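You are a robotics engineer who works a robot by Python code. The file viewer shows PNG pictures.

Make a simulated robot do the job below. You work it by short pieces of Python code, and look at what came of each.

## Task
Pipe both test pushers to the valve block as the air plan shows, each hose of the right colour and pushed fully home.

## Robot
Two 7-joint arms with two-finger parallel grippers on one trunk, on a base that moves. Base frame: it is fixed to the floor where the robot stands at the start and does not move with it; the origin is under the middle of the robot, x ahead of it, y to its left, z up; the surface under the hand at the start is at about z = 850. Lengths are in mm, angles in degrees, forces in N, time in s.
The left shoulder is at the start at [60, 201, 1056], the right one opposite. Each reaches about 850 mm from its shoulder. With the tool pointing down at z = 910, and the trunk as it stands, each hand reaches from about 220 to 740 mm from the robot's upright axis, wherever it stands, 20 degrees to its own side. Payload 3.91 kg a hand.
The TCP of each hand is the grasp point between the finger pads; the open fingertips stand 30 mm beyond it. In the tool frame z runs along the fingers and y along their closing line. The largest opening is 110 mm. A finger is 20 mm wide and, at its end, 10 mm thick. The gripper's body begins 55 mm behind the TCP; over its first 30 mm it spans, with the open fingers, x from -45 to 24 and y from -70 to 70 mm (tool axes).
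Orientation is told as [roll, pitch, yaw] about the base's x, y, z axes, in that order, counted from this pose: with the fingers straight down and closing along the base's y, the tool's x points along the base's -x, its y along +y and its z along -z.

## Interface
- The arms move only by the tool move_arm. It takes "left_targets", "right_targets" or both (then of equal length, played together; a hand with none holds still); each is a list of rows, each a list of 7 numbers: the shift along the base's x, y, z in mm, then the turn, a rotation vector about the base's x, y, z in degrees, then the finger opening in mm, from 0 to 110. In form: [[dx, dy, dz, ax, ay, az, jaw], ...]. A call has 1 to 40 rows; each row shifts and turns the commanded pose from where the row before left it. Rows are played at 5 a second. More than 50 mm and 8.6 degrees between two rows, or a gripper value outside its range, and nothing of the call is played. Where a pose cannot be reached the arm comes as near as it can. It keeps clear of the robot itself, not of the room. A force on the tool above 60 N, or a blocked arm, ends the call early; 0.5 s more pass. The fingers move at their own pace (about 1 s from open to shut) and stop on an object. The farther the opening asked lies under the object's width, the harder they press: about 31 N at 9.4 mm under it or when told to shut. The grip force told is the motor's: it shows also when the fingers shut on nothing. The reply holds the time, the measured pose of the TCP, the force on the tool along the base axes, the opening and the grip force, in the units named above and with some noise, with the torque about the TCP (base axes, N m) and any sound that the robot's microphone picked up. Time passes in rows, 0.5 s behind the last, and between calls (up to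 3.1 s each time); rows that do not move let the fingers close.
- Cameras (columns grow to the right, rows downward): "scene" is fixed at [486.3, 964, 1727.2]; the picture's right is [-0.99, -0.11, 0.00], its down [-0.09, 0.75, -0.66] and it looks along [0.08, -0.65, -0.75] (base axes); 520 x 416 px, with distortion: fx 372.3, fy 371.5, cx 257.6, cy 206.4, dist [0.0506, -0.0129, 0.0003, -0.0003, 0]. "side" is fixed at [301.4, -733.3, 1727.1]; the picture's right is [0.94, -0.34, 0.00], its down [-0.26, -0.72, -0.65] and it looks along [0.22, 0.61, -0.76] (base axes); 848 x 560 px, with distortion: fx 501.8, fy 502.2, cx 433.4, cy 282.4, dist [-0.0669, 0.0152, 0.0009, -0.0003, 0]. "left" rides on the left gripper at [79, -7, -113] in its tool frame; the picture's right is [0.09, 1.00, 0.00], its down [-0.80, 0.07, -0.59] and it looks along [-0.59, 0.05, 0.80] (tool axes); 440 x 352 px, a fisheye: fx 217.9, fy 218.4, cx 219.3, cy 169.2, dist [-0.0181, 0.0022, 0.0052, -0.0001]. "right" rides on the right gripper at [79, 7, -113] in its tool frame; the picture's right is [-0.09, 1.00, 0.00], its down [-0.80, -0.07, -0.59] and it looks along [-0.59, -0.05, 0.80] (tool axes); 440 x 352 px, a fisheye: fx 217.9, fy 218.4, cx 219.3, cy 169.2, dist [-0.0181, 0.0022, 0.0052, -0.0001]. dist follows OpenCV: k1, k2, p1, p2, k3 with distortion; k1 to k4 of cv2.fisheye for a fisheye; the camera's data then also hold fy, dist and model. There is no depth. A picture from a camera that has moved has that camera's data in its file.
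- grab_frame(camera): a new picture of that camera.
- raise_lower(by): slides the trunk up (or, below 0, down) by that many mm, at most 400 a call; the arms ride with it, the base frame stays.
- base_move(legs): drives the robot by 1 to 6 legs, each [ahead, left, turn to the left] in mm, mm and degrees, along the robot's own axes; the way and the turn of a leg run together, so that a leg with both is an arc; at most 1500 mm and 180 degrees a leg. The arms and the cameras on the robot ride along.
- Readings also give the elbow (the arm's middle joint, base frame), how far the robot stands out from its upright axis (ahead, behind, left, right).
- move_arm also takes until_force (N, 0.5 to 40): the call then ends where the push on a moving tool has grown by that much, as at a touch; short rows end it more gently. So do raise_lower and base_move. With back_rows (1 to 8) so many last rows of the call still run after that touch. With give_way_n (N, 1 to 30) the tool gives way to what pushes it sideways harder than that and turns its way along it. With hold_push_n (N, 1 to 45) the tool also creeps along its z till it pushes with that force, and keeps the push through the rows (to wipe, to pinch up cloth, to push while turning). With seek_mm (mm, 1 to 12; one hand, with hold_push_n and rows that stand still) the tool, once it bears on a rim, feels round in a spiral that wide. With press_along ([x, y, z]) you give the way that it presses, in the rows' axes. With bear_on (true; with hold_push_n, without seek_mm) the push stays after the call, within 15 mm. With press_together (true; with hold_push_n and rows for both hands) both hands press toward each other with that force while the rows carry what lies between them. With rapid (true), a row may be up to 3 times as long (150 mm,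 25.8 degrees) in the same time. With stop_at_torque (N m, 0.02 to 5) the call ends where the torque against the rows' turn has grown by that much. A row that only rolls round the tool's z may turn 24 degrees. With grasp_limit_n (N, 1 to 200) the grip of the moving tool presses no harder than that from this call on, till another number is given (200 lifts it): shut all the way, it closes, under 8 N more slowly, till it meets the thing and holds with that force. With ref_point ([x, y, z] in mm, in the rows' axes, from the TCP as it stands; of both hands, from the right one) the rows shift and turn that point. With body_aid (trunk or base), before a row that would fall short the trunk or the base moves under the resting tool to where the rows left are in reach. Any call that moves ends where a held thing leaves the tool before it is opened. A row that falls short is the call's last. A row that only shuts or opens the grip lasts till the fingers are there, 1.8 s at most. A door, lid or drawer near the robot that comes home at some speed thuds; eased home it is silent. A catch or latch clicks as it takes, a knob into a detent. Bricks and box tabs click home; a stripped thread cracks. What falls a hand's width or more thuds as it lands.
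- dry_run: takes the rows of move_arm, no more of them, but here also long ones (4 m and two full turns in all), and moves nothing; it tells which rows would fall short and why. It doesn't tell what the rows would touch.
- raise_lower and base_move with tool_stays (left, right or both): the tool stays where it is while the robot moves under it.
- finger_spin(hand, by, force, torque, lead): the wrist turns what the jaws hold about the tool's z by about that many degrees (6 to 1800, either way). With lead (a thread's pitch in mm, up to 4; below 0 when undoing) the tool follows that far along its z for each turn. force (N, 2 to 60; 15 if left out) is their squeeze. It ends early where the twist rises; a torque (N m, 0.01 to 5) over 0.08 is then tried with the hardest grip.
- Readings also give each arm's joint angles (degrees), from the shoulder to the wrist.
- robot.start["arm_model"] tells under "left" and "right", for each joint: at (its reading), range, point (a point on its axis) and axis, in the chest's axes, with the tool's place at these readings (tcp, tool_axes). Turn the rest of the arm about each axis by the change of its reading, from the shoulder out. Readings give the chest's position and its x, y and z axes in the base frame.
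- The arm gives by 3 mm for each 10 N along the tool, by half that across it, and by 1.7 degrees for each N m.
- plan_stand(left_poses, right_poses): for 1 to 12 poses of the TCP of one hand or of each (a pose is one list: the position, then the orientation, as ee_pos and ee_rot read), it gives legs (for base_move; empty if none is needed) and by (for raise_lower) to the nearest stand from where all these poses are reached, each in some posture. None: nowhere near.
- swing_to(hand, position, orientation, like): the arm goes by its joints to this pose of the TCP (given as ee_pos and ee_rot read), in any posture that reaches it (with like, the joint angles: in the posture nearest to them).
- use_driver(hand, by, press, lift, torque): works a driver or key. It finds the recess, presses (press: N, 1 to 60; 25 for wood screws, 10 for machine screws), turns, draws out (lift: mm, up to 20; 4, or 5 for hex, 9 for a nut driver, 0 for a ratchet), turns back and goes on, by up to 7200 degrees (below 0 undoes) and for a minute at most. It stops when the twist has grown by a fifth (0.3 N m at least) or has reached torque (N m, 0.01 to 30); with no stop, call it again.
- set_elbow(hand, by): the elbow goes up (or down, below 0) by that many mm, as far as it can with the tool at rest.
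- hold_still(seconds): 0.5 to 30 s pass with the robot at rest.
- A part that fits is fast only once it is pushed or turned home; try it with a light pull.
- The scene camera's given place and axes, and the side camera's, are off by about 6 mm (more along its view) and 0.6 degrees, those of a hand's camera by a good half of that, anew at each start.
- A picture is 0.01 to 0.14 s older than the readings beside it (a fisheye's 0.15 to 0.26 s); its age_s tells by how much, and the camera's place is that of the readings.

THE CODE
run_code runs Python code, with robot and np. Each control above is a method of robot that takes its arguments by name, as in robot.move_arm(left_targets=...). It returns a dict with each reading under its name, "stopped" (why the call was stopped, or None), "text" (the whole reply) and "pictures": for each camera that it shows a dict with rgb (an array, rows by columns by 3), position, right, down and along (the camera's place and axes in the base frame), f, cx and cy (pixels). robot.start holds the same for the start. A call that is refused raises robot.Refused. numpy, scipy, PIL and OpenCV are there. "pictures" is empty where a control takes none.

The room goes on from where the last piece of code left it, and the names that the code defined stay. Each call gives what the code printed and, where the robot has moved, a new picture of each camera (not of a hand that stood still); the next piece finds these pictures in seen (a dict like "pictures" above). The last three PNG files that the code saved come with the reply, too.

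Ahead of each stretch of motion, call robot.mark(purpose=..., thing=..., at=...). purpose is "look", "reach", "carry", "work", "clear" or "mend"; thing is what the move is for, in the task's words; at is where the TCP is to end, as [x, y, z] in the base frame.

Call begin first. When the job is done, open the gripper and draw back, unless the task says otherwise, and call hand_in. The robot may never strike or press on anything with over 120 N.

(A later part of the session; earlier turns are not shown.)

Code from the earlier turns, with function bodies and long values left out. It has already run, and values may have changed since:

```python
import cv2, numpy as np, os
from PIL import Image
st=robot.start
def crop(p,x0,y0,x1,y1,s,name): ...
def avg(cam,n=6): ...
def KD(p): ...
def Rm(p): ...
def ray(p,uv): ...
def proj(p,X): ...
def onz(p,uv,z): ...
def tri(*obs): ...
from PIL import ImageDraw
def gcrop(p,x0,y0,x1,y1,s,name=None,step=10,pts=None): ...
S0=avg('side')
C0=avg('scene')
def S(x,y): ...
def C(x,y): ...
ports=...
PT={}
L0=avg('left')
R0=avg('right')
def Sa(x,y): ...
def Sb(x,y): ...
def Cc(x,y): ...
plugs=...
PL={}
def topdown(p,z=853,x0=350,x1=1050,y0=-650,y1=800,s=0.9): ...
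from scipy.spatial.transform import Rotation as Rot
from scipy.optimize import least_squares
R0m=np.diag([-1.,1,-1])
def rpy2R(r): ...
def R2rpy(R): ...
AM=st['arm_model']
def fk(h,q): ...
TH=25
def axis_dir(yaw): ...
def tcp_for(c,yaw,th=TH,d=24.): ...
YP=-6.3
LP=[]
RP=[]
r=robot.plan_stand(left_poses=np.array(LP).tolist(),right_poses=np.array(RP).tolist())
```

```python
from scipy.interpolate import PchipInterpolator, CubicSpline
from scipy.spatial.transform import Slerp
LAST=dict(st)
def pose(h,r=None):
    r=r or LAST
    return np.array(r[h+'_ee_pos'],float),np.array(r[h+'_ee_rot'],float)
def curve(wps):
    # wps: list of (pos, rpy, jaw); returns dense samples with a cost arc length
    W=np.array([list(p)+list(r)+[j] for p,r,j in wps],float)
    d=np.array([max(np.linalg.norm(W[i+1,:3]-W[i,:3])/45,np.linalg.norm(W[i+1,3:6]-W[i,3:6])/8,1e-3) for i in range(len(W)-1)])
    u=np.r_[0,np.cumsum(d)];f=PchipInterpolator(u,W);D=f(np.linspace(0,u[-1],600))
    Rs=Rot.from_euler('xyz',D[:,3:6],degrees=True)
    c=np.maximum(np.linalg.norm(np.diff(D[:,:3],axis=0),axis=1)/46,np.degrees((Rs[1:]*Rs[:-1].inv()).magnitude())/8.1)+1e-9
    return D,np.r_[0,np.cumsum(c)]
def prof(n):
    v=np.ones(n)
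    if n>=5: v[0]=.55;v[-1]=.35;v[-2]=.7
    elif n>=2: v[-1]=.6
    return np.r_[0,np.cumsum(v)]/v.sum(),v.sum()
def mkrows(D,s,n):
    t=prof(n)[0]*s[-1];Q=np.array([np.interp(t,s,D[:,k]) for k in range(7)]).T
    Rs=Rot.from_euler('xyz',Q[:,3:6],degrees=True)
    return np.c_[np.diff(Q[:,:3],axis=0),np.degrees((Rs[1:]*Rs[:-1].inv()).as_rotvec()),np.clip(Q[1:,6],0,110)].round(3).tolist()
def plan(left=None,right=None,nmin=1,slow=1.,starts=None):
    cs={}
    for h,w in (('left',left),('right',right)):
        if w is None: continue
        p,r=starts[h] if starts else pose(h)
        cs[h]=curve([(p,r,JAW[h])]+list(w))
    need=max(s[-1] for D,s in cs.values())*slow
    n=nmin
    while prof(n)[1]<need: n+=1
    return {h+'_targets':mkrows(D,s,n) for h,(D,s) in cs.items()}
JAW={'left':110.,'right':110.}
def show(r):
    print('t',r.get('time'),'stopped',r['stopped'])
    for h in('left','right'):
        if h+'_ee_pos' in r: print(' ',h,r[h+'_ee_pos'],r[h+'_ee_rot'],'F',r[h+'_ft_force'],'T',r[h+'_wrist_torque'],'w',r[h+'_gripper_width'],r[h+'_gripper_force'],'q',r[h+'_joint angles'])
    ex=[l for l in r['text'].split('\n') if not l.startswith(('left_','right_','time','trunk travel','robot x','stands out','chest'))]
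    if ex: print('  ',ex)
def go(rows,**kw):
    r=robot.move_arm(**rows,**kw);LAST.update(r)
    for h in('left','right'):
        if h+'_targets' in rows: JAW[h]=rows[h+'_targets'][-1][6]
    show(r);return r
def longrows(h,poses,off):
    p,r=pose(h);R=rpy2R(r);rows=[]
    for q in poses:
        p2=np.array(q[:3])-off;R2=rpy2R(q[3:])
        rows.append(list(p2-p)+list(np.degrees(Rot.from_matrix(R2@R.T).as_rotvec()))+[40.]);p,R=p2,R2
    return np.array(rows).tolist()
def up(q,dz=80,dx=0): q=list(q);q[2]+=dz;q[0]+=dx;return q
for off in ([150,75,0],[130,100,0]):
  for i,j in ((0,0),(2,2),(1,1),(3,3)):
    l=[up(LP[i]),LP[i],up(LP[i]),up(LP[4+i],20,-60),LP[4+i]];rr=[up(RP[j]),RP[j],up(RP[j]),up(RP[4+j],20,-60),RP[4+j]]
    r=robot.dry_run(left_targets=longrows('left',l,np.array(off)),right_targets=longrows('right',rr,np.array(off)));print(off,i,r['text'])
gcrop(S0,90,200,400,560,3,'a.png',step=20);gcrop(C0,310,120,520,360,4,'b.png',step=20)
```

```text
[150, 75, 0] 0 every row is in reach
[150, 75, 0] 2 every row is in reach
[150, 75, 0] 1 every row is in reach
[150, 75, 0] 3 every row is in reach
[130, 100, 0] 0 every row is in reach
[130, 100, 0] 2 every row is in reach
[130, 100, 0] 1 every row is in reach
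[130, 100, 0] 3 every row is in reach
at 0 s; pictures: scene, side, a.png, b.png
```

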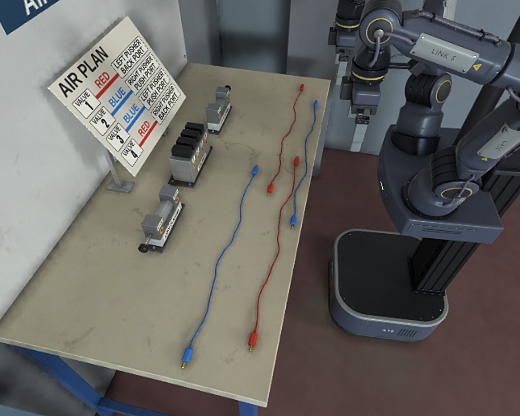

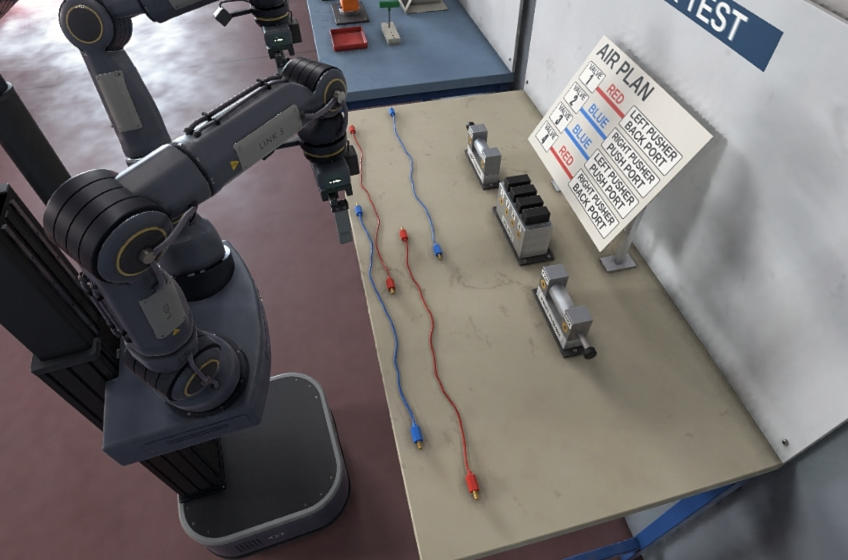

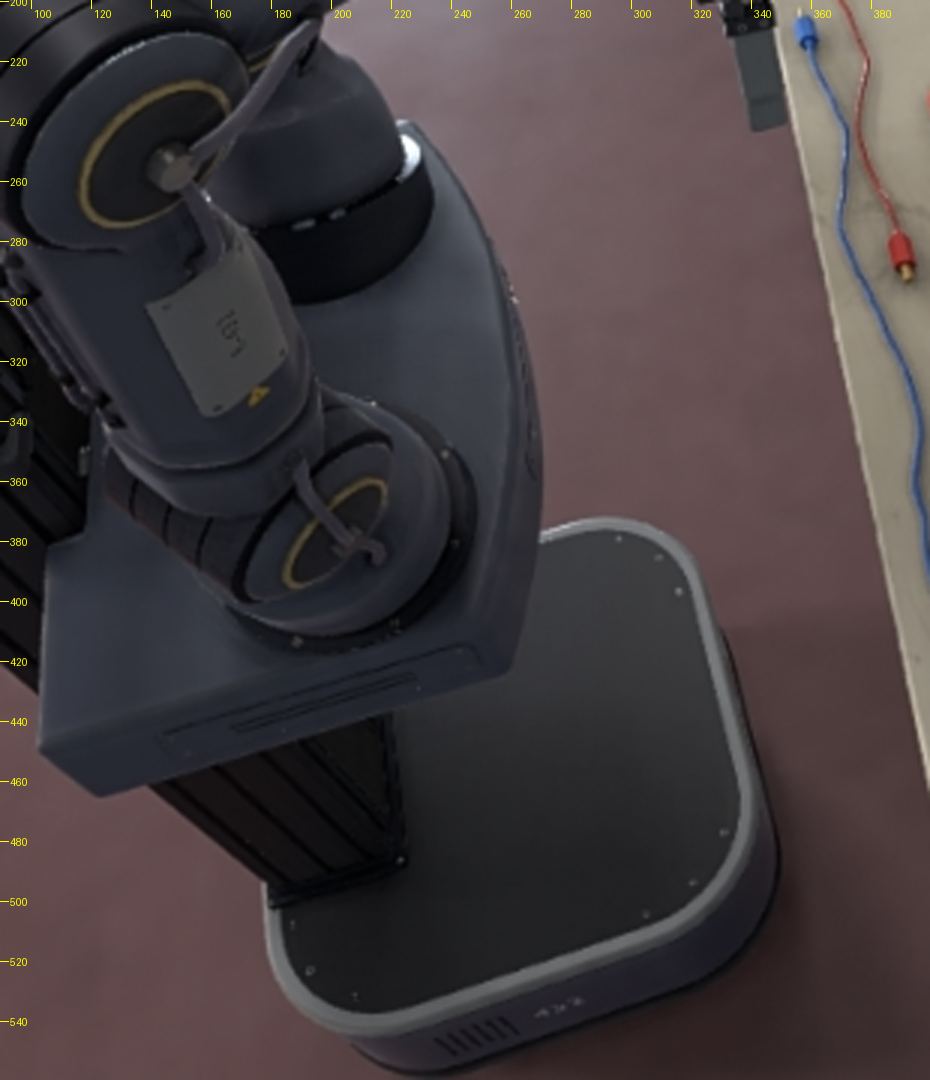

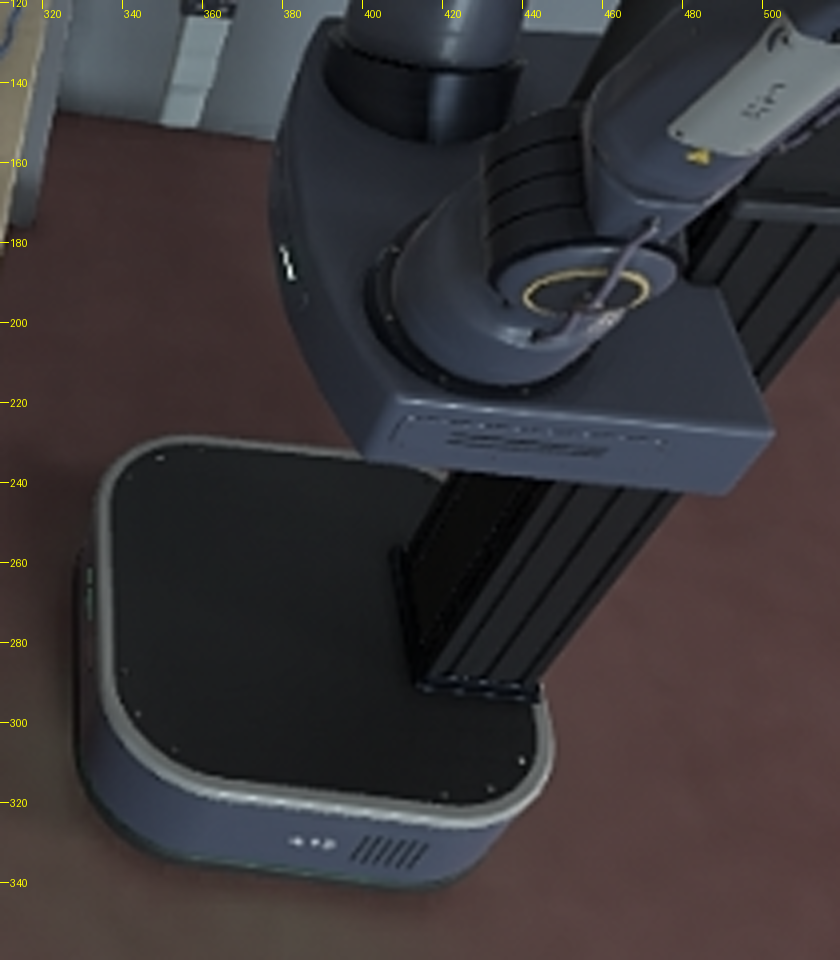

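```python
print(onz(S0,(262,300),900),onz(C0,(378,180),900))
robot.mark(purpose='reach',thing='blue hose for the left pusher',at=[492,364,1243])
r=robot.base_move(legs=[[140,90,0]]);LAST.update(r);show(r);print(r['robot x, y, heading'],r['chest position'])
```

```text
[183.67729942   1.23598102 900.        ] [207.3100197   91.28401078 900.        ]
t 1.8 stopped None
  left [492.5, 365.9, 1241.9] [-0.1, 0.2, 0.0] F [1.2, 0.4, 0.4] T [0.0, 0.02, 0.0] w 110.1 0.0 q [-0.2, -1.5, 12.2, 81.2, -19.8, 104.0, 8.2]
  right [509.0, 6.4, 1182.3] [-0.1, 0.2, 0.1] F [0.2, 0.3, -0.2] T [0.0, 0.03, -0.01] w 110.0 0.1 q [-37.3, 12.5, -1.4, 88.2, -15.8, 91.4, 37.1]
[142.8, 92.1, -0.2] [141.4, 92.1, 1055.8]
at 2 s; pictures: scene, right, left, side
```

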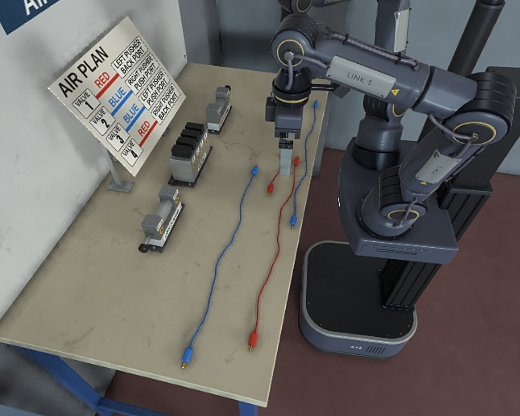

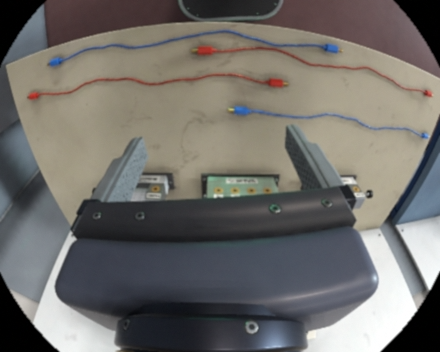

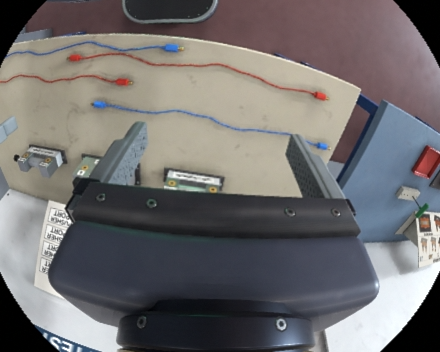

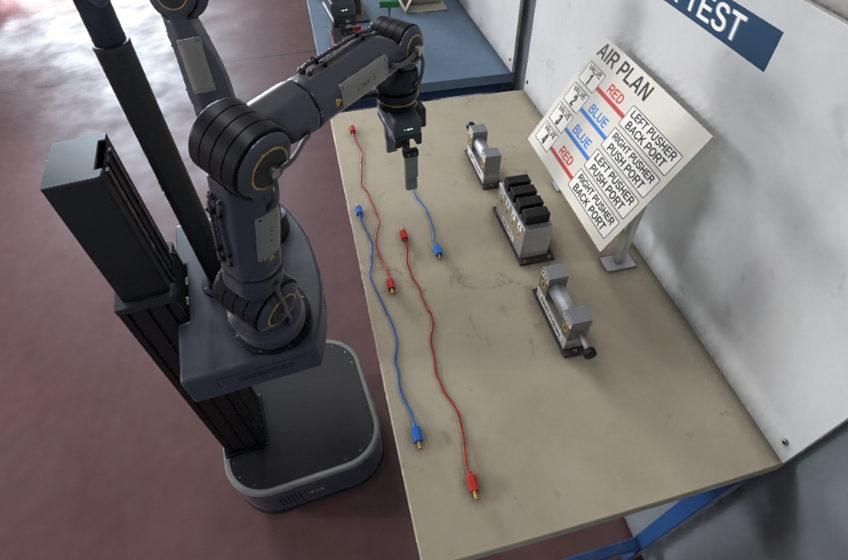

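```python
def avg(cam,n=6):
    ps=[robot.grab_frame(camera=cam)['pictures'][cam] for i in range(n)]
    p=dict(ps[-1]); p['rgb']=np.mean([q['rgb'].astype(float) for q in ps],0).round().astype(np.uint8)
    for k in('position','right','down','along'): p[k]=np.mean([q[k] for q in ps],0)
    p['cam']=cam;p['sd']=np.std([q['position'] for q in ps],0)
    return p
for p,c in((L0,'left'),(R0,'right'),(S0,'side'),(C0,'scene')):p['cam']=c
L1=avg('left',8);R1=avg('right',8)
print(L1['sd'],R1['sd'],L1['position'],R1['position'])
print(robot.grab_frame(camera='left')['text'])
allp=np.array(list(PL.values())+list(PT.values()))
gcrop(L1,0,30,340,210,4,'a.png',step=20,pts=proj(L1,allp))
gcrop(R1,20,30,440,215,3.4,'b.png',step=20,pts=proj(R1,allp))
```

```text
[5.68434189e-14 5.68434189e-14 0.00000000e+00] [5.68434189e-14 1.77635684e-15 0.00000000e+00] [ 413.8  357.6 1356.2] [ 430.8   12.3 1296.3]
taken
at 2 s; pictures: a.png, b.png
```

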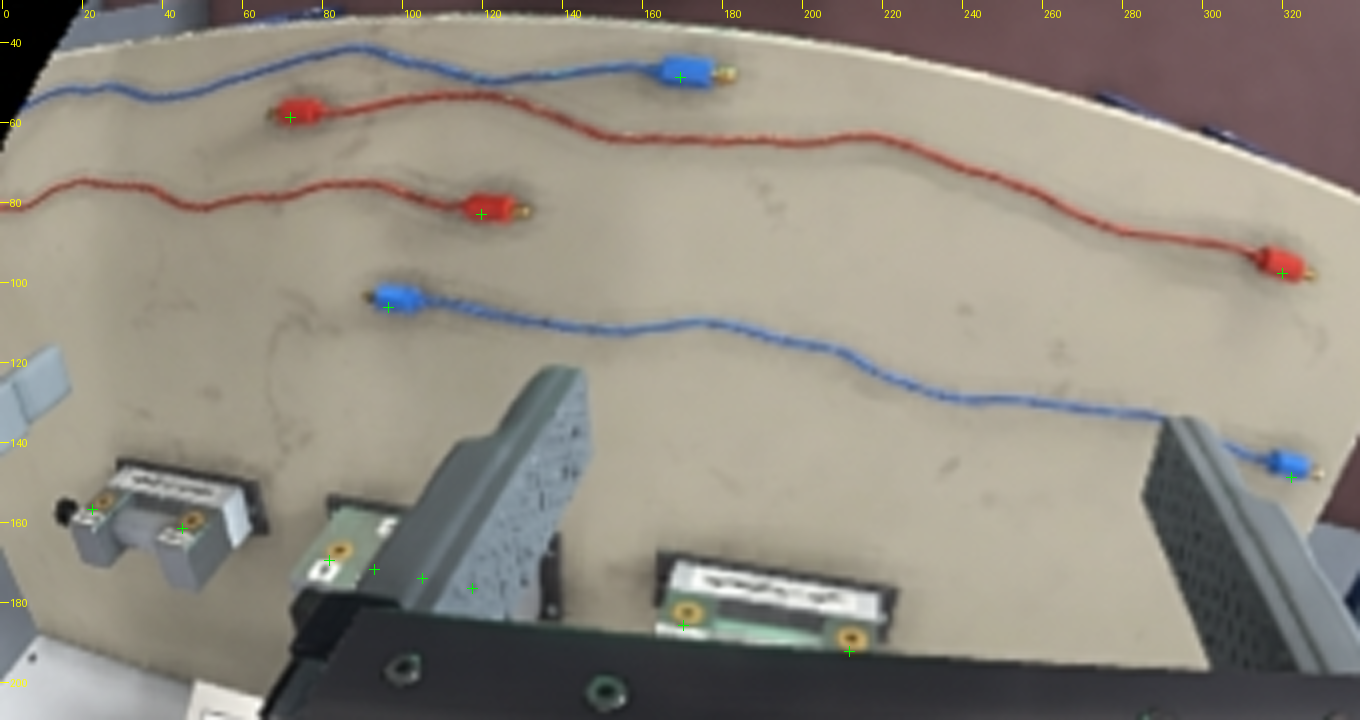

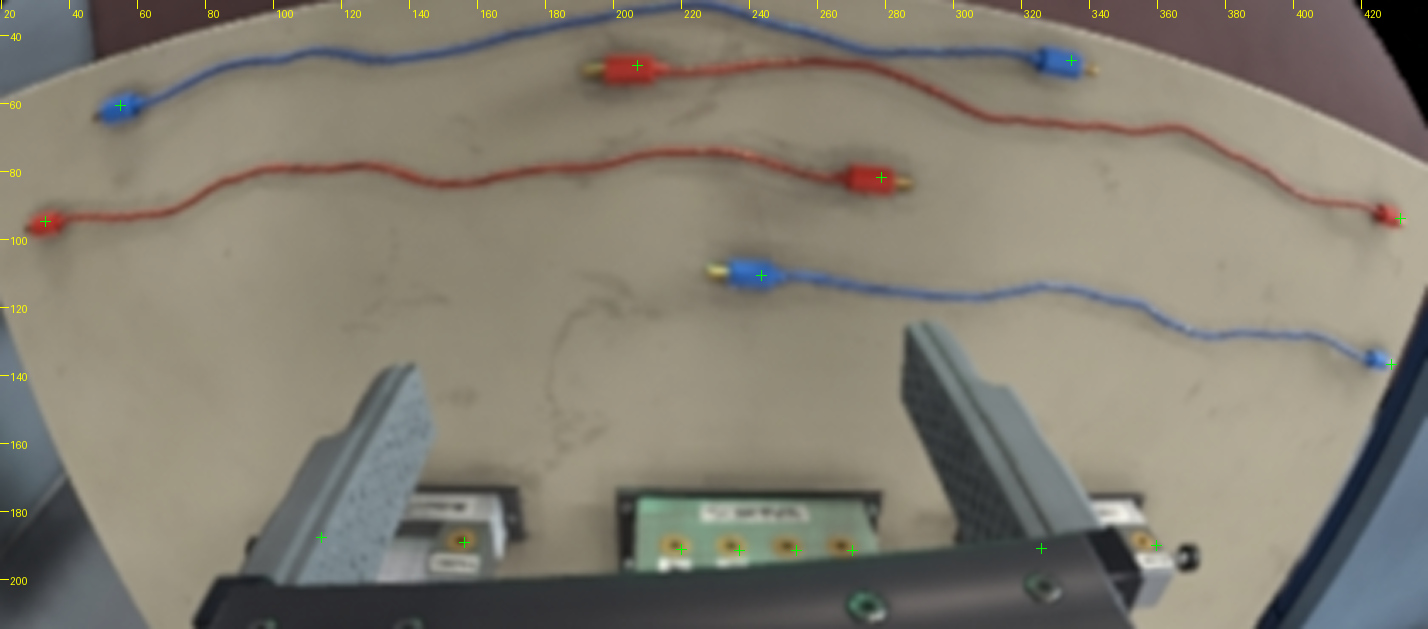

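```python
print(seen.keys(),seen['left']['position'],LAST['pictures'].keys(),[LAST['pictures'][k]['position'] for k in LAST['pictures']])
def chroma(rgb,col):
    f=rgb.astype(float)+4
    s=f.sum(2)
    if col=='B': return (f[...,2]-f[...,0])/s
    if col=='R': return (f[...,0]-f[...,1])/s
def bodycen(p,uv,col,rpx):
    s=6;w=int(rpx*4+6);u0,v0=int(round(uv[0])),int(round(uv[1]))
    im=cv2.copyMakeBorder(p['rgb'],w,w,w,w,cv2.BORDER_REPLICATE)[v0:v0+2*w+1,u0:u0+2*w+1]
    f=cv2.resize(im,None,fx=s,fy=s,interpolation=cv2.INTER_CUBIC).astype(float)
    c=f[...,2]-f[...,0] if col=='B' else f[...,0]-f[...,1]
    bg=np.median(c);m=(c>bg+0.42*(np.percentile(c,99)-bg)).astype(np.uint8)
    k=int(rpx*s*1.3)|1
    m=cv2.morphologyEx(m,cv2.MORPH_OPEN,cv2.getStructuringElement(cv2.MORPH_ELLIPSE,(k,k)))
    n,lab,stt,cen=cv2.connectedComponentsWithStats(m)
    if n<2: return None
    i=1+np.argmin(np.linalg.norm(cen[1:]-(w+.5)*s,axis=1))
    return (cen[i]+.5)/s-.5+[u0-w,v0-w]
VIEWS={'S0':S0,'C0':C0,'L0':L0,'R0':R0,'L1':L1,'R1':R1}
OBS=[]
skip={('L0','BL_l'),('L0','BL_r'),('R0','RR_l'),('L1','BR_r'),('L1','RR_r'),('L0','RR_r')}
for vn,p in VIEWS.items():
    for k,X in PL.items():
        if (vn,k) in skip: continue
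        uv=proj(p,X);rpx=9*p['f']/np.linalg.norm(X-p['position'])
        c=bodycen(p,uv,k[0],rpx)
        if c is not None and np.linalg.norm(c-uv)<6: OBS.append((vn,k,c,0.4))
        else: print('miss',vn,k)
for k,(s,c) in ports.items(): OBS+= [('S0',k,np.array(s),.25),('C0',k,np.array(c),.25)]
def La(x,y): return np.array((x/4-.5,30+y/4-.5))
def Rb(x,y): return np.array((20+x/3.4-.5,30+y/3.4-.5))
for k,uv in dict(Lout=La(851,638),Lin=La(687,612),V4=La(339,550),Rin=La(193,520),Rout=La(103,501)).items(): OBS.append(('L1',k,uv,.3))
for k,uv in dict(Lout=Rb(1142,541),V1=Rb(841,545),V2=Rb(787,545),V3=Rb(731,545),V4=Rb(675,545),Rin=Rb(461,541)).items(): OBS.append(('R1',k,uv,.3))
CAL={c:np.zeros(6) for c in('side','scene','left','right')}
def corr(p,x=None,dv=None):
    x=CAL[p['cam']] if x is None else x
    R=Rm(p);q=dict(p)
    q['position']=p['position']+R.T@x[:3]
    R2=Rot.from_rotvec(np.radians(x[3:])).as_matrix()@R
    if dv is not None:
        q['position']=q['position']+dv[:3];R2=R2@Rot.from_rotvec(np.radians(dv[3:])).as_matrix()
    q['right'],q['down'],q['along']=R2
    return q
PTS={**PL,**PT};DV={}
EXTRA=[]
def BA(verbose=True):
    cams=list(CAL);names=sorted({o[1] for o in OBS});hv=[v for v in VIEWS if VIEWS[v]['cam'] in('left','right') and not v.startswith('T')]
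    x0=np.r_[np.concatenate([CAL[c] for c in cams]),np.concatenate([PTS[n] for n in names]),np.concatenate([DV.get(v,np.zeros(6)) for v in hv])]
    byv={v:[o for o in OBS if o[0]==v] for v in VIEWS}
    def un(x):
        cal={c:x[6*i:6*i+6] for i,c in enumerate(cams)};P={n:x[24+3*i:27+3*i] for i,n in enumerate(names)}
        b=24+3*len(names);dv={v:x[b+6*i:b+6*i+6] for i,v in enumerate(hv)};return cal,P,dv
    def res(x):
        cal,P,dv=un(x);out=[]
        for v,os_ in byv.items():
            if not os_: continue
            p=corr(VIEWS[v],cal[VIEWS[v]['cam']],dv.get(v))
            out.append(((proj(p,np.array([P[o[1]] for o in os_]))-np.array([o[2] for o in os_]))/np.array([o[3] for o in os_])[:,None]).ravel())
        for c in cams: out.append(cal[c]/(np.array([4,4,7,.4,.4,.4]) if c in('side','scene') else np.array([2.2,2.2,3,.25,.25,.25])))
        for v in hv: out.append(dv[v]/np.array([.7,.7,.7,.07,.07,.07]))
        z=np.array([P[k][2] for k in PL]);out.append((z-z.mean())/.3)
        z=np.array([P[k][2] for k in PT]);out.append((z-z.mean())/.2)
        for f in EXTRA: out.append(np.atleast_1d(f(P)))
        return np.concatenate(out)
    s=least_squares(res,x0,loss='soft_l1',f_scale=2.)
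    cal,P,dv=un(s.x);CAL.update({c:cal[c].copy() for c in cams});PTS.update({n:P[n].copy() for n in names});DV.update(dv)
    cov=np.linalg.inv(s.jac.T@s.jac);sd=un(np.sqrt(np.diag(cov)))
    if verbose:
        for c in cams: print(c,CAL[c].round(2),sd[0][c].round(2))
        for n in names: print(n,PTS[n].round(1),sd[1][n].round(1))
        for v,os_ in byv.items():
            if not os_: continue
            p=corr(VIEWS[v],None,DV.get(v));e=np.array([proj(p,PTS[o[1]])-o[2] for o in os_])
            print(v,len(os_),'rms',np.sqrt((e**2).mean()).round(2),'max',os_[np.argmax(np.abs(e).max(1))][1],np.abs(e).max().round(2),DV.get(v,np.zeros(1)).round(2))
np.set_printoptions(suppress=True,linewidth=160)
BA()
```

```text
dict_keys(['scene', 'right', 'left', 'side']) [ 413.8  357.6 1356.2] dict_keys([]) []
side [ 4.42  4.66 -1.2   0.08 -0.05 -0.1 ] [3.32 2.96 4.01 0.11 0.16 0.17]
scene [-0.59  2.8   2.17  0.11 -0.2   0.55] [3.05 2.96 4.01 0.12 0.15 0.18]
left [ 0.67  1.48 -0.92  0.17  0.28  0.07] [1.75 1.91 2.11 0.2  0.14 0.13]
right [-0.01 -1.32 -2.2   0.05 -0.39 -0.14] [1.7  1.85 2.12 0.18 0.12 0.12]
BL_l [676.1 675.5 851.9] [2.8 2.9 2.7]
BL_r [600.   48.9 851.9] [2.4 1.8 2.7]
BR_l [456.8 249.3 851.9] [2.2 1.8 2.7]
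BR_r [ 402.9 -373.3  851.9] [2.5 2.6 2.7]
Lin [806.8 256.7 903.2] [2.7 2.1 2.7]
Lout [818.7 371.9 903.3] [2.8 2.2 2.7]
RL_l [531.5 622.6 852. ] [2.5 2.6 2.7]
RL_r [462.6 -15.1 851.9] [2.2 1.8 2.7]
RR_l [539.3 123.8 851.9] [2.3 1.8 2.7]
RR_r [ 463.7 -490.5  851.9] [2.7 3.  2.7]
Rin [ 760.3 -173.1  903.3] [2.7 2.3 2.7]
Rout [ 747.6 -288.2  903.4] [2.8 2.5 2.7]
V1 [790.1 102.2 903.3] [2.7 2.  2.7]
V2 [785.4  62.  903.3] [2.7 2.  2.7]
V3 [781.3  21.6 903.3] [2.7 2.  2.7]
V4 [777.2 -18.4 903.3] [2.7 2.1 2.7]
S0 16 rms 0.1 max Lout 0.24 [0.]
C0 16 rms 0.14 max RR_r 0.34 [0.]
L0 5 rms 0.17 max RR_l 0.39 [-0.04  0.23 -0.08 -0.   -0.01 -0.  ]
R0 7 rms 0.13 max BR_r 0.24 [ 0.46  0.41 -0.12 -0.06  0.03  0.  ]
L1 11 rms 0.12 max Rin 0.26 [ 0.12 -0.16  0.2   0.02  0.02  0.01]
R1 14 rms 0.15 max BR_l 0.33 [-0.67 -0.4   0.14  0.03 -0.02 -0.01]
at 2 s; pictures: none, as the robot has not moved
```

```python
def pre(c,yaw,back=60,th=TH):
    R=rpy2R([0,-th,yaw]);return tcp_for(c,yaw,th)-R[:,2]*back
pl=pre(PTS['BL_l'],86);pr=pre(PTS['BL_r'],-95)
rows=plan(left=[(pl,[0,-TH,86],46)],right=[(pr,[0,-TH,-95],46)])
print(len(rows['left_targets']),pl,pr,robot.dry_run(**rows)['text'])
robot.mark(purpose='reach',thing='blue hose for valve 3 and left pusher (both plugs)',at=pl.round().tolist())
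r=go(rows)
```

```text
14 [673.64768077 640.10777229 928.01525141] [603.05037205  84.25555094 928.0597875 ] every row is in reach
t 6.5 stopped None
  left [673.0, 639.4, 930.5] [0.4, -25.1, 86.0] F [-0.7, -1.1, 0.6] T [0.01, 0.03, 0.02] w 45.8 0.0 q [15.6, 42.4, -18.0, 68.6, -34.7, 51.8, 76.7]
  right [602.3, 82.3, 929.9] [0.0, -25.1, -95.0] F [-0.2, -0.6, 0.3] T [0.0, 0.04, 0.01] w 46.5 0.0 q [-47.5, 58.4, -20.7, 80.1, -18.9, 72.3, 137.8]
   ["left joints allow a turn about the tool's z of: [260.0, -140.0]", "right joints allow a turn about the tool's z of: [90.0, -340.0]"]
at 6 s; pictures: scene, right, left, side
```

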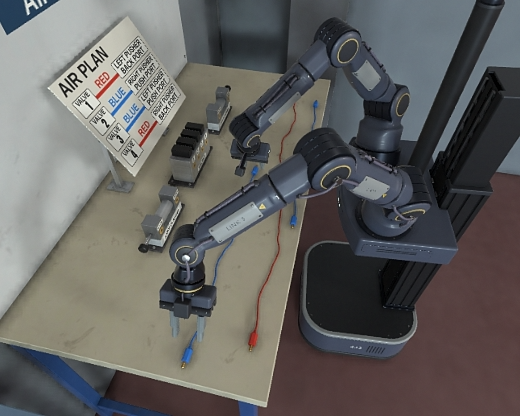

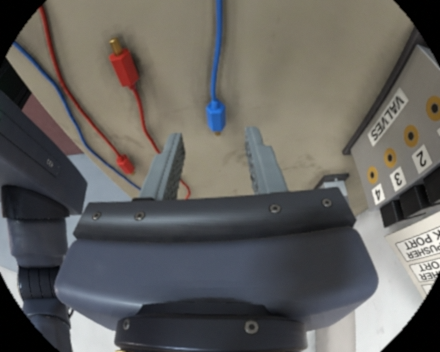

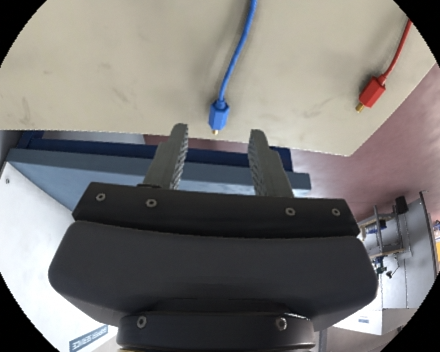

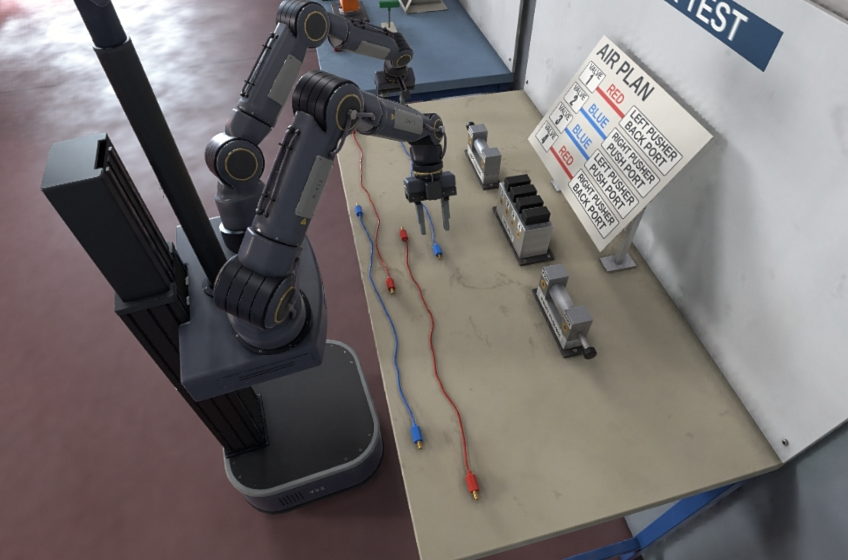

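```python
L2=avg('left');R2=avg('right');VIEWS['L2']=L2;VIEWS['R2']=R2
def camtool(h,p,r=None):
    pos,rpy=pose(h,r);R=rpy2R(rpy);return (R.T@(p['position']-pos)).round(1),(Rm(p)@R).round(4)
print(camtool('left',L2),camtool('right',R2),r['pictures'].keys(), r['pictures']['left']['position'],L2['position'])
allp=np.array(list(PTS.values()))
a=gcrop(L2,160,60,400,170,5,step=10,pts=proj(corr(L2),allp))
a.save('a.png')
gcrop(R2,90,20,290,200,6,'b.png',pts=proj(corr(R2),allp))
gcrop(R2,330,60,440,230,6,'c.png',pts=proj(corr(R2),allp))
```

```text
Traceback (most recent call last):
  File "code11", line 5, in <module>
    print(camtool('left',L2),camtool('right',R2),r['pictures'].keys(), r['pictures']['left']['position'],L2['position'])
                                                                       ~~~~~~~~~~~~~^^^^^^^^
KeyError: 'left'
at 6 s; pictures: none, as the robot has not moved
```

```python
print(camtool('left',L2),camtool('right',R2),r['pictures'].keys())
allp=np.array(list(PTS.values()))
gcrop(L2,160,60,400,170,5,'a.png',step=10,pts=proj(corr(L2),allp))
gcrop(R2,90,20,290,200,6,'b.png',pts=proj(corr(R2),allp))
gcrop(R2,330,60,440,230,6,'c.png',pts=proj(corr(R2),allp))
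```

```text
(array([  78. ,   -6. , -114.2]), array([[ 0.0889,  0.996 ,  0.0009],
       [-0.8001,  0.0719, -0.5955],
       [-0.5932,  0.0522,  0.8033]])) (array([  78.7,    7.7, -111.4]), array([[-0.087 ,  0.9962,  0.0028],
       [-0.8006, -0.0682, -0.5953],
       [-0.5929, -0.054 ,  0.8035]])) dict_keys([])
at 6 s; pictures: a.png, b.png, c.png
```

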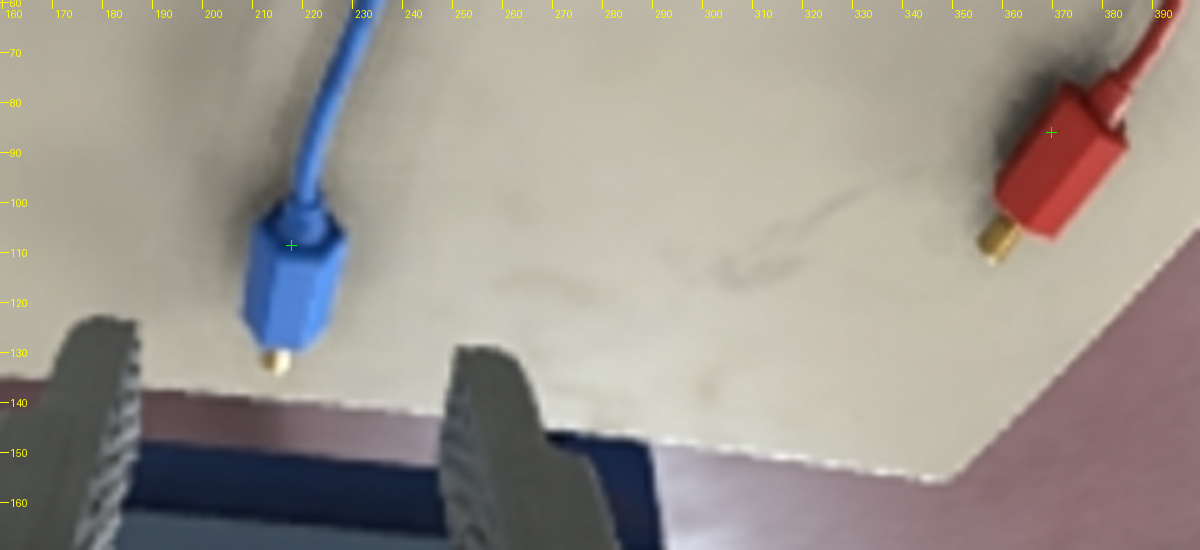

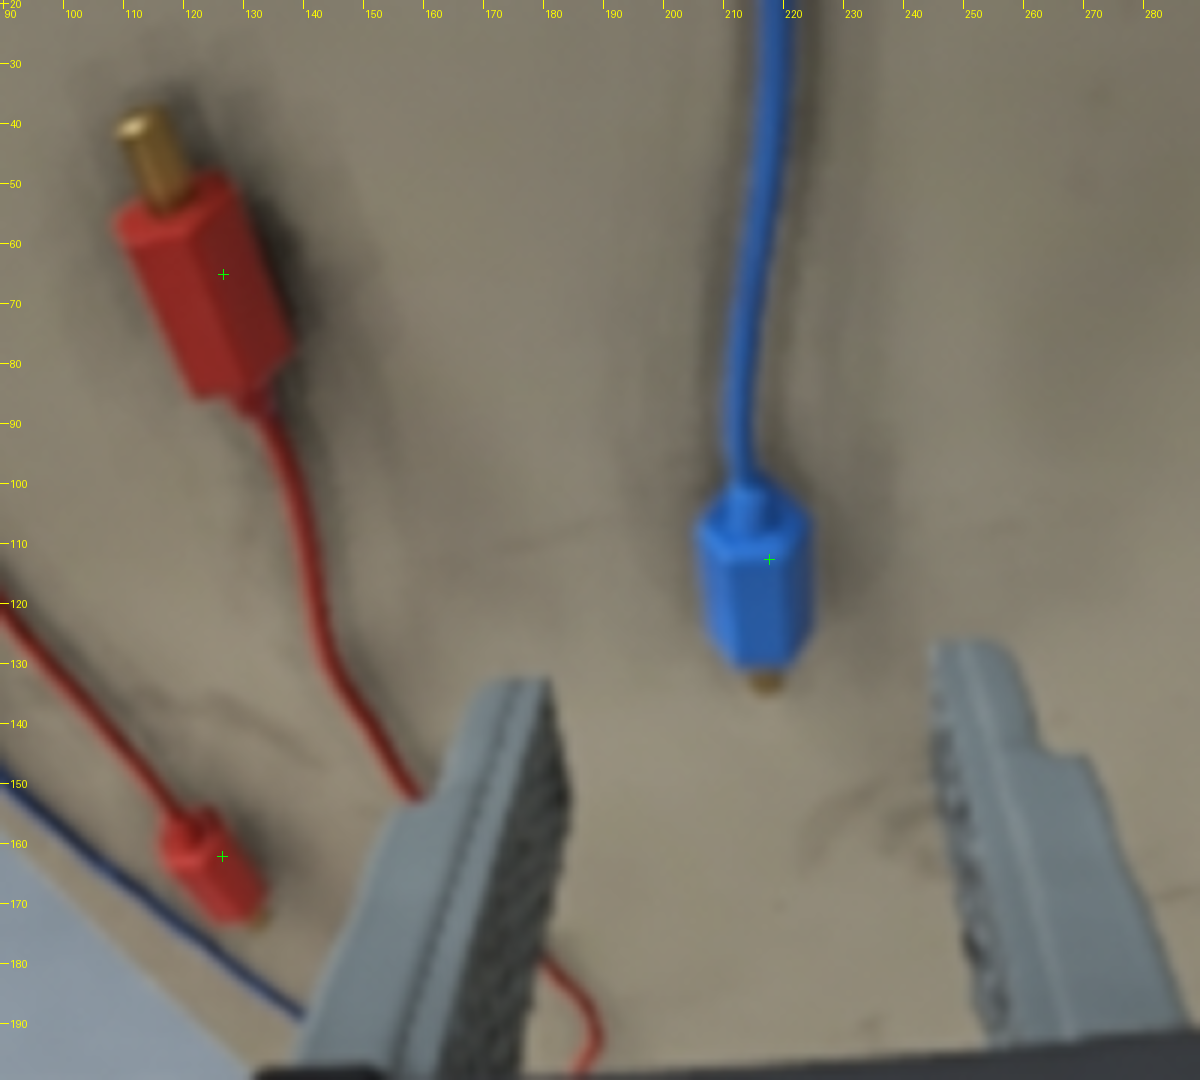

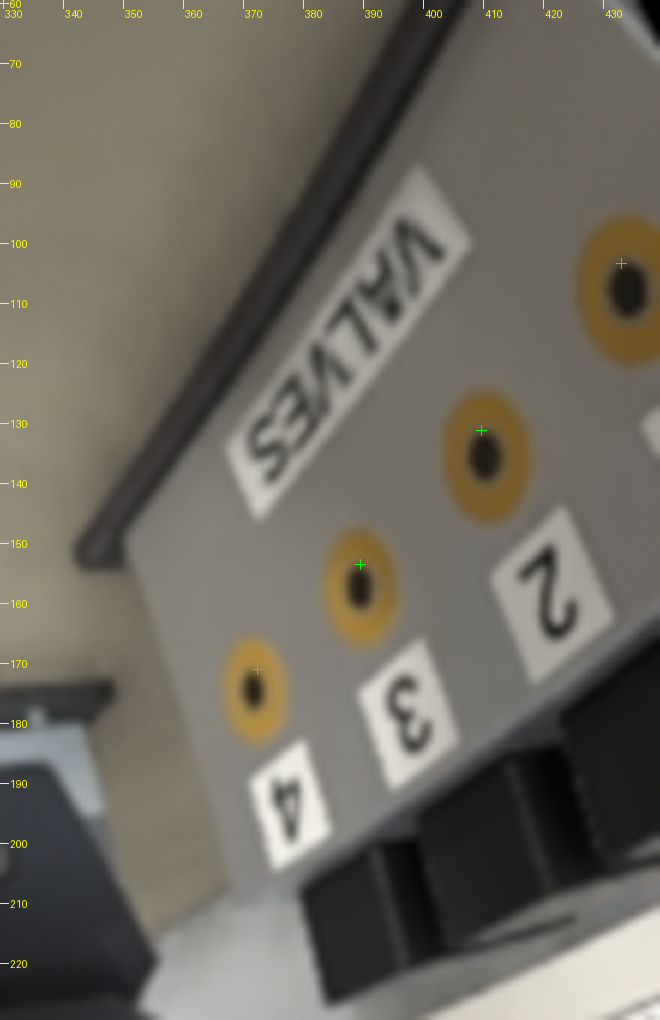

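```python
from scipy.spatial import ConvexHull
DIM=dict(R=10.,L=32.,rb=4.2,Lb=8.,rs=4.,Ls=16.)
def plugframe(yaw,pitch=0,roll=0):
    return Rot.from_euler('xyz',[roll,pitch,yaw],degrees=True).as_matrix()
def ring(x,r,n,ph=0):
    a=np.arange(n)*2*np.pi/n+ph;return np.c_[np.full(n,x),r*np.cos(a),r*np.sin(a)]
def sdpoly(P,G):
    h=ConvexHull(P);return (G@h.equations[:,:2].T+h.equations[:,2]).max(1)
def colmap(rgb,col):
    f=rgb.astype(float);s=f.sum(2)+30
    if col=='B': c=(f[...,2]-f[...,0])/s;return np.clip((c-0.03)/0.16,0,1)
    c=(f[...,0]-f[...,1])/s;return np.clip((c-0.09)/0.14,0,1)
def fitplug(p,c,yaw,col,z=None,dims=False,roll=0,draw=None):
    z=c[2] if z is None else z
    M=colmap(p['rgb'],col);x=np.array([c[0],c[1],yaw,DIM['R'],DIM['L'],roll],float)
    def parts(x):
        F=plugframe(x[2],0,x[5]);C=np.array([x[0],x[1],z]);R,L=x[3],x[4]
        b=np.r_[ring(L/2,R,6),ring(-L/2,R,6)];t=np.r_[ring(-L/2,DIM['rb'],12),ring(-L/2-DIM['Lb'],DIM['rb'],12)]
        hs=np.r_[ring(-L/2-2,5.5,8),ring(-L/2-45,14,8)];sm=np.r_[ring(L/2,4,12),ring(L/2+DIM['Ls'],4,12)]
        return [proj(p,q@F.T+C) for q in(b,t,hs,sm)]
    for soft in(3,1.5,.8,.6):
        b,t,hs,sm=parts(x);lo=np.maximum(b.min(0)-10,0).astype(int);hi=np.minimum(b.max(0)+11,M.shape[::-1]).astype(int)
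        U,V=np.meshgrid(np.arange(lo[0],hi[0]),np.arange(lo[1],hi[1]));G=np.c_[U.ravel(),V.ravel()].astype(float);m=M[V.ravel(),U.ravel()]
        w=(sdpoly(hs,G)>0)&(sdpoly(b,G)<3+2*soft)
        toward=np.dot(plugframe(x[2])[:,0],p['position']-np.array([x[0],x[1],z]))>20
        if toward: w&=sdpoly(sm,G)>1
        G=G[w];m=m[w]
        def res(y):
            b=parts(y)[0];d=sdpoly(b,G)
            return np.r_[1/(1+np.exp(np.clip(d/soft*2,-30,30)))-m,(y[3]-DIM['R'])*(0.05 if dims else 1.5),(y[4]-DIM['L'])*(0.05 if dims else 1.5),(y[5]-roll)*.05,(y[2]-yaw)*.01]
        s=least_squares(res,x,diff_step=None,x_scale=[1,1,2,1,1,5]);x=s.x
    if draw is not None:
        b,t,hs,sm=parts(x);u=b.mean(0).astype(int);x0=max(u[0]-28,0);y0=max(u[1]-28,0)
        draw.append(np.array(gcrop(p,x0,y0,x0+56,y0+56,7,pts=b).resize((392,392))))
    return np.array([x[0],x[1],z]),x[2],x[3:].round(1),round(float(np.sqrt(np.mean(s.fun**2))),3)
D=[]
for vn,k,yaw in(('L2','BL_l',86),('L2','RL_l',86),('R2','BL_r',-95),('R2','RR_l',84),('R2','RL_r',-95)):
    p=corr(VIEWS[vn]);c=PTS[k].copy();c[2]=857
    f=fitplug(p,c,yaw,k[0],dims=True,draw=D);print(vn,k,f)
    OBS.append((vn,k,proj(p,f[0]),.4))
def Rc(x,y): return np.array((330+x/6-.5,60+y/6-.5))
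for k,uv in dict(V1=Rc(628,290),V2=Rc(485,456),V3=Rc(360,588),V4=Rc(254,690)).items(): OBS.append(('R2',k,uv,.25))
BA()
Image.fromarray(np.vstack([np.hstack(D[:3]),np.hstack(D[3:]+[D[0]*0])])).save('a.png')
```

```text
L2 BL_l (array([675.66468961, 679.38650134, 857.        ]), np.float64(83.6036714466305), array([ 9. , 25.9,  1.9]), 0.036)
L2 RL_l (array([530.49869382, 625.59082865, 857.        ]), np.float64(84.61777985631747), array([ 8.7, 26.8, -3.7]), 0.066)
R2 BL_r (array([597.92932134,  50.41519075, 857.        ]), np.float64(-97.73140489085118), array([ 8.9, 26.8, -1.9]), 0.038)
R2 RR_l (array([539.20694615, 125.90477148, 857.        ]), np.float64(83.72076622132859), array([ 9.1, 26.1,  3.4]), 0.054)
R2 RL_r (array([463.34046129, -11.51242108, 857.        ]), np.float64(-96.13519857070717), array([ 8.5, 27.5,  5.1]), 0.048)
side [ 2.53  1.35  0.86 -0.01 -0.1   0.07] [2.63 2.39 2.62 0.1  0.13 0.13]
scene [ 2.57  1.07  1.07  0.07 -0.07  0.54] [2.62 2.52 2.32 0.11 0.13 0.14]
left [ 1.65 -0.24 -4.05  0.49  0.26  0.19] [1.16 1.6  1.2  0.17 0.11 0.1 ]
right [ 1.   -0.98 -4.65  0.23 -0.5  -0.05] [0.89 1.53 1.16 0.12 0.1  0.09]
BL_l [674.6 676.  857. ] [1.  1.2 1.9]
BL_r [599.1  50.5 857.1] [0.8 0.8 1.9]
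BR_l [456.4 250.1 856.9] [0.9 0.8 1.9]
BR_r [ 403.9 -370.   856.9] [1.2 1.4 1.9]
Lin [805.  258.3 909.1] [0.9 1.  1.9]
Lout [816.7 373.1 909.1] [1.  1.  1.9]
RL_l [530.1 622.1 857. ] [1.2 0.9 1.9]
RL_r [462.7 -13.4 856.9] [0.9 0.8 1.9]
RR_l [539.1 125.8 856.8] [0.8 0.7 1.9]
RR_r [ 464.7 -486.6  856.9] [1.3 1.6 1.9]
Rin [ 759.3 -170.1  909.1] [1.1 1.1 1.9]
Rout [ 746.7 -284.8  909.2] [1.2 1.3 1.9]
V1 [788.5 104.  909.1] [0.9 0.9 1.9]
V2 [784.   64.1 909.1] [0.9 0.9 1.9]
V3 [779.9  23.8 909.1] [0.9 0.9 1.9]
V4 [775.8 -16.  909.1] [0.9 1.  1.9]
S0 16 rms 0.12 max BL_r 0.36 [0.]
C0 16 rms 0.14 max Rout 0.31 [0.]
L0 5 rms 0.24 max RR_l 0.63 [ 0.27  0.28  0.05  0.    0.02 -0.01]
R0 7 rms 0.16 max RL_r 0.3 [ 0.74  0.55  0.02 -0.07  0.05  0.01]
L1 11 rms 0.14 max BL_l 0.33 [ 0.11 -0.17  0.56  0.02  0.03  0.01]
R1 14 rms 0.15 max V1 0.29 [-0.83 -0.18  0.76  0.01 -0.01  0.01]
L2 2 rms 0.15 max BL_l 0.26 [-0.07 -0.29 -0.68  0.02 -0.    0.  ]
R2 7 rms 0.13 max RR_l 0.38 [-0.24 -0.11 -0.63 -0.02 -0.04 -0.02]
at 6 s; pictures: a.png
```

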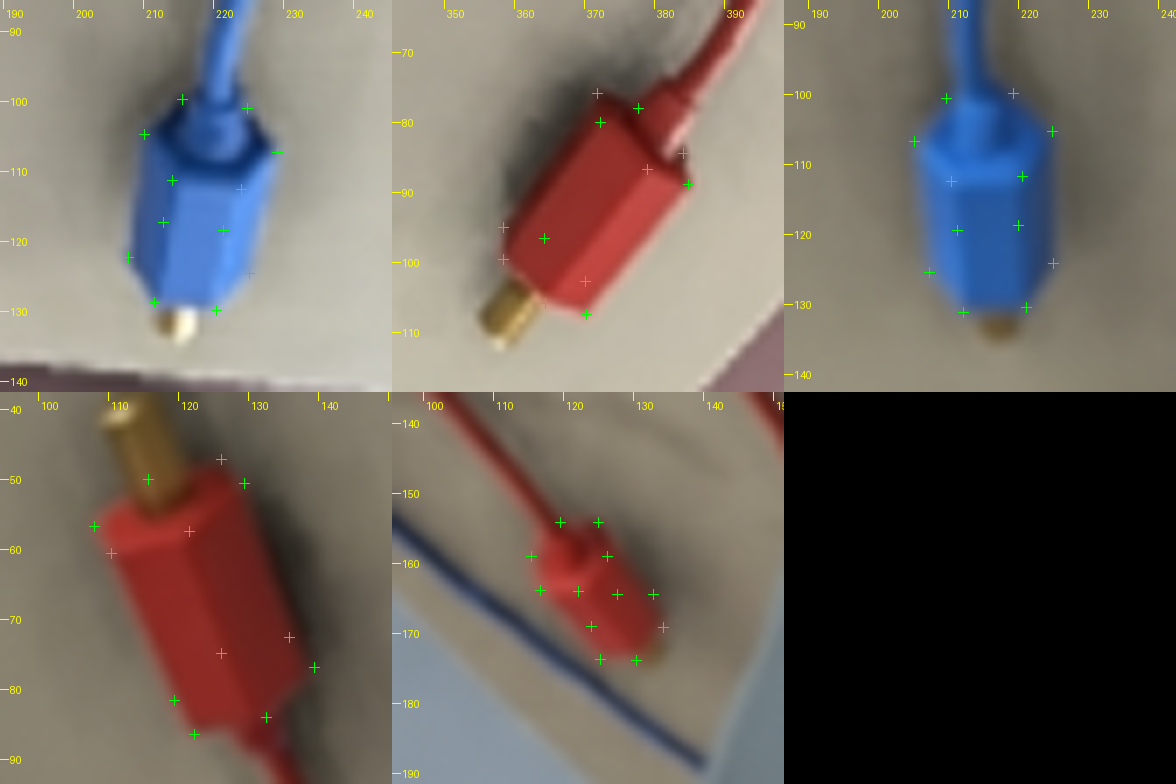

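```python
DIM.update(R=9.,L=26.3,Ls=14.)
def toolview(p,h):
    # the camera in its tool frame (nominal mount)
    q=dict(p);sg=-1 if h=='left' else 1
    q['position']=np.array([79,7*sg,-113.]);q['right']=np.array([-0.0880*sg,.9961,0.0]);q['along']=np.array([-.5929,-.0530*sg,.8035]);q['down']=np.cross(q['along'],q['right'])
    return q
ims=[]
for h,pp in(('left',((L1,110),(L2,45.8))),('right',((R1,110),(R2,46.3)))):
    row=[]
    for p,w in pp:
        q=corr(toolview(p,h))
        for sg in(-1,1):
            P=np.array([[10,sg*w/2,30],[-10,sg*w/2,30],[10,sg*(w/2+10),30],[10,sg*w/2,0]]);uv=proj(q,P);u=uv[0].astype(int)
            row.append(np.array(gcrop(p,u[0]-20,u[1]-10,u[0]+20,u[1]+45,8,pts=uv)))
    ims.append(np.hstack(row))
Image.fromarray(np.vstack(ims)).save('a.png')
```

```text
at 6 s; pictures: a.png
```

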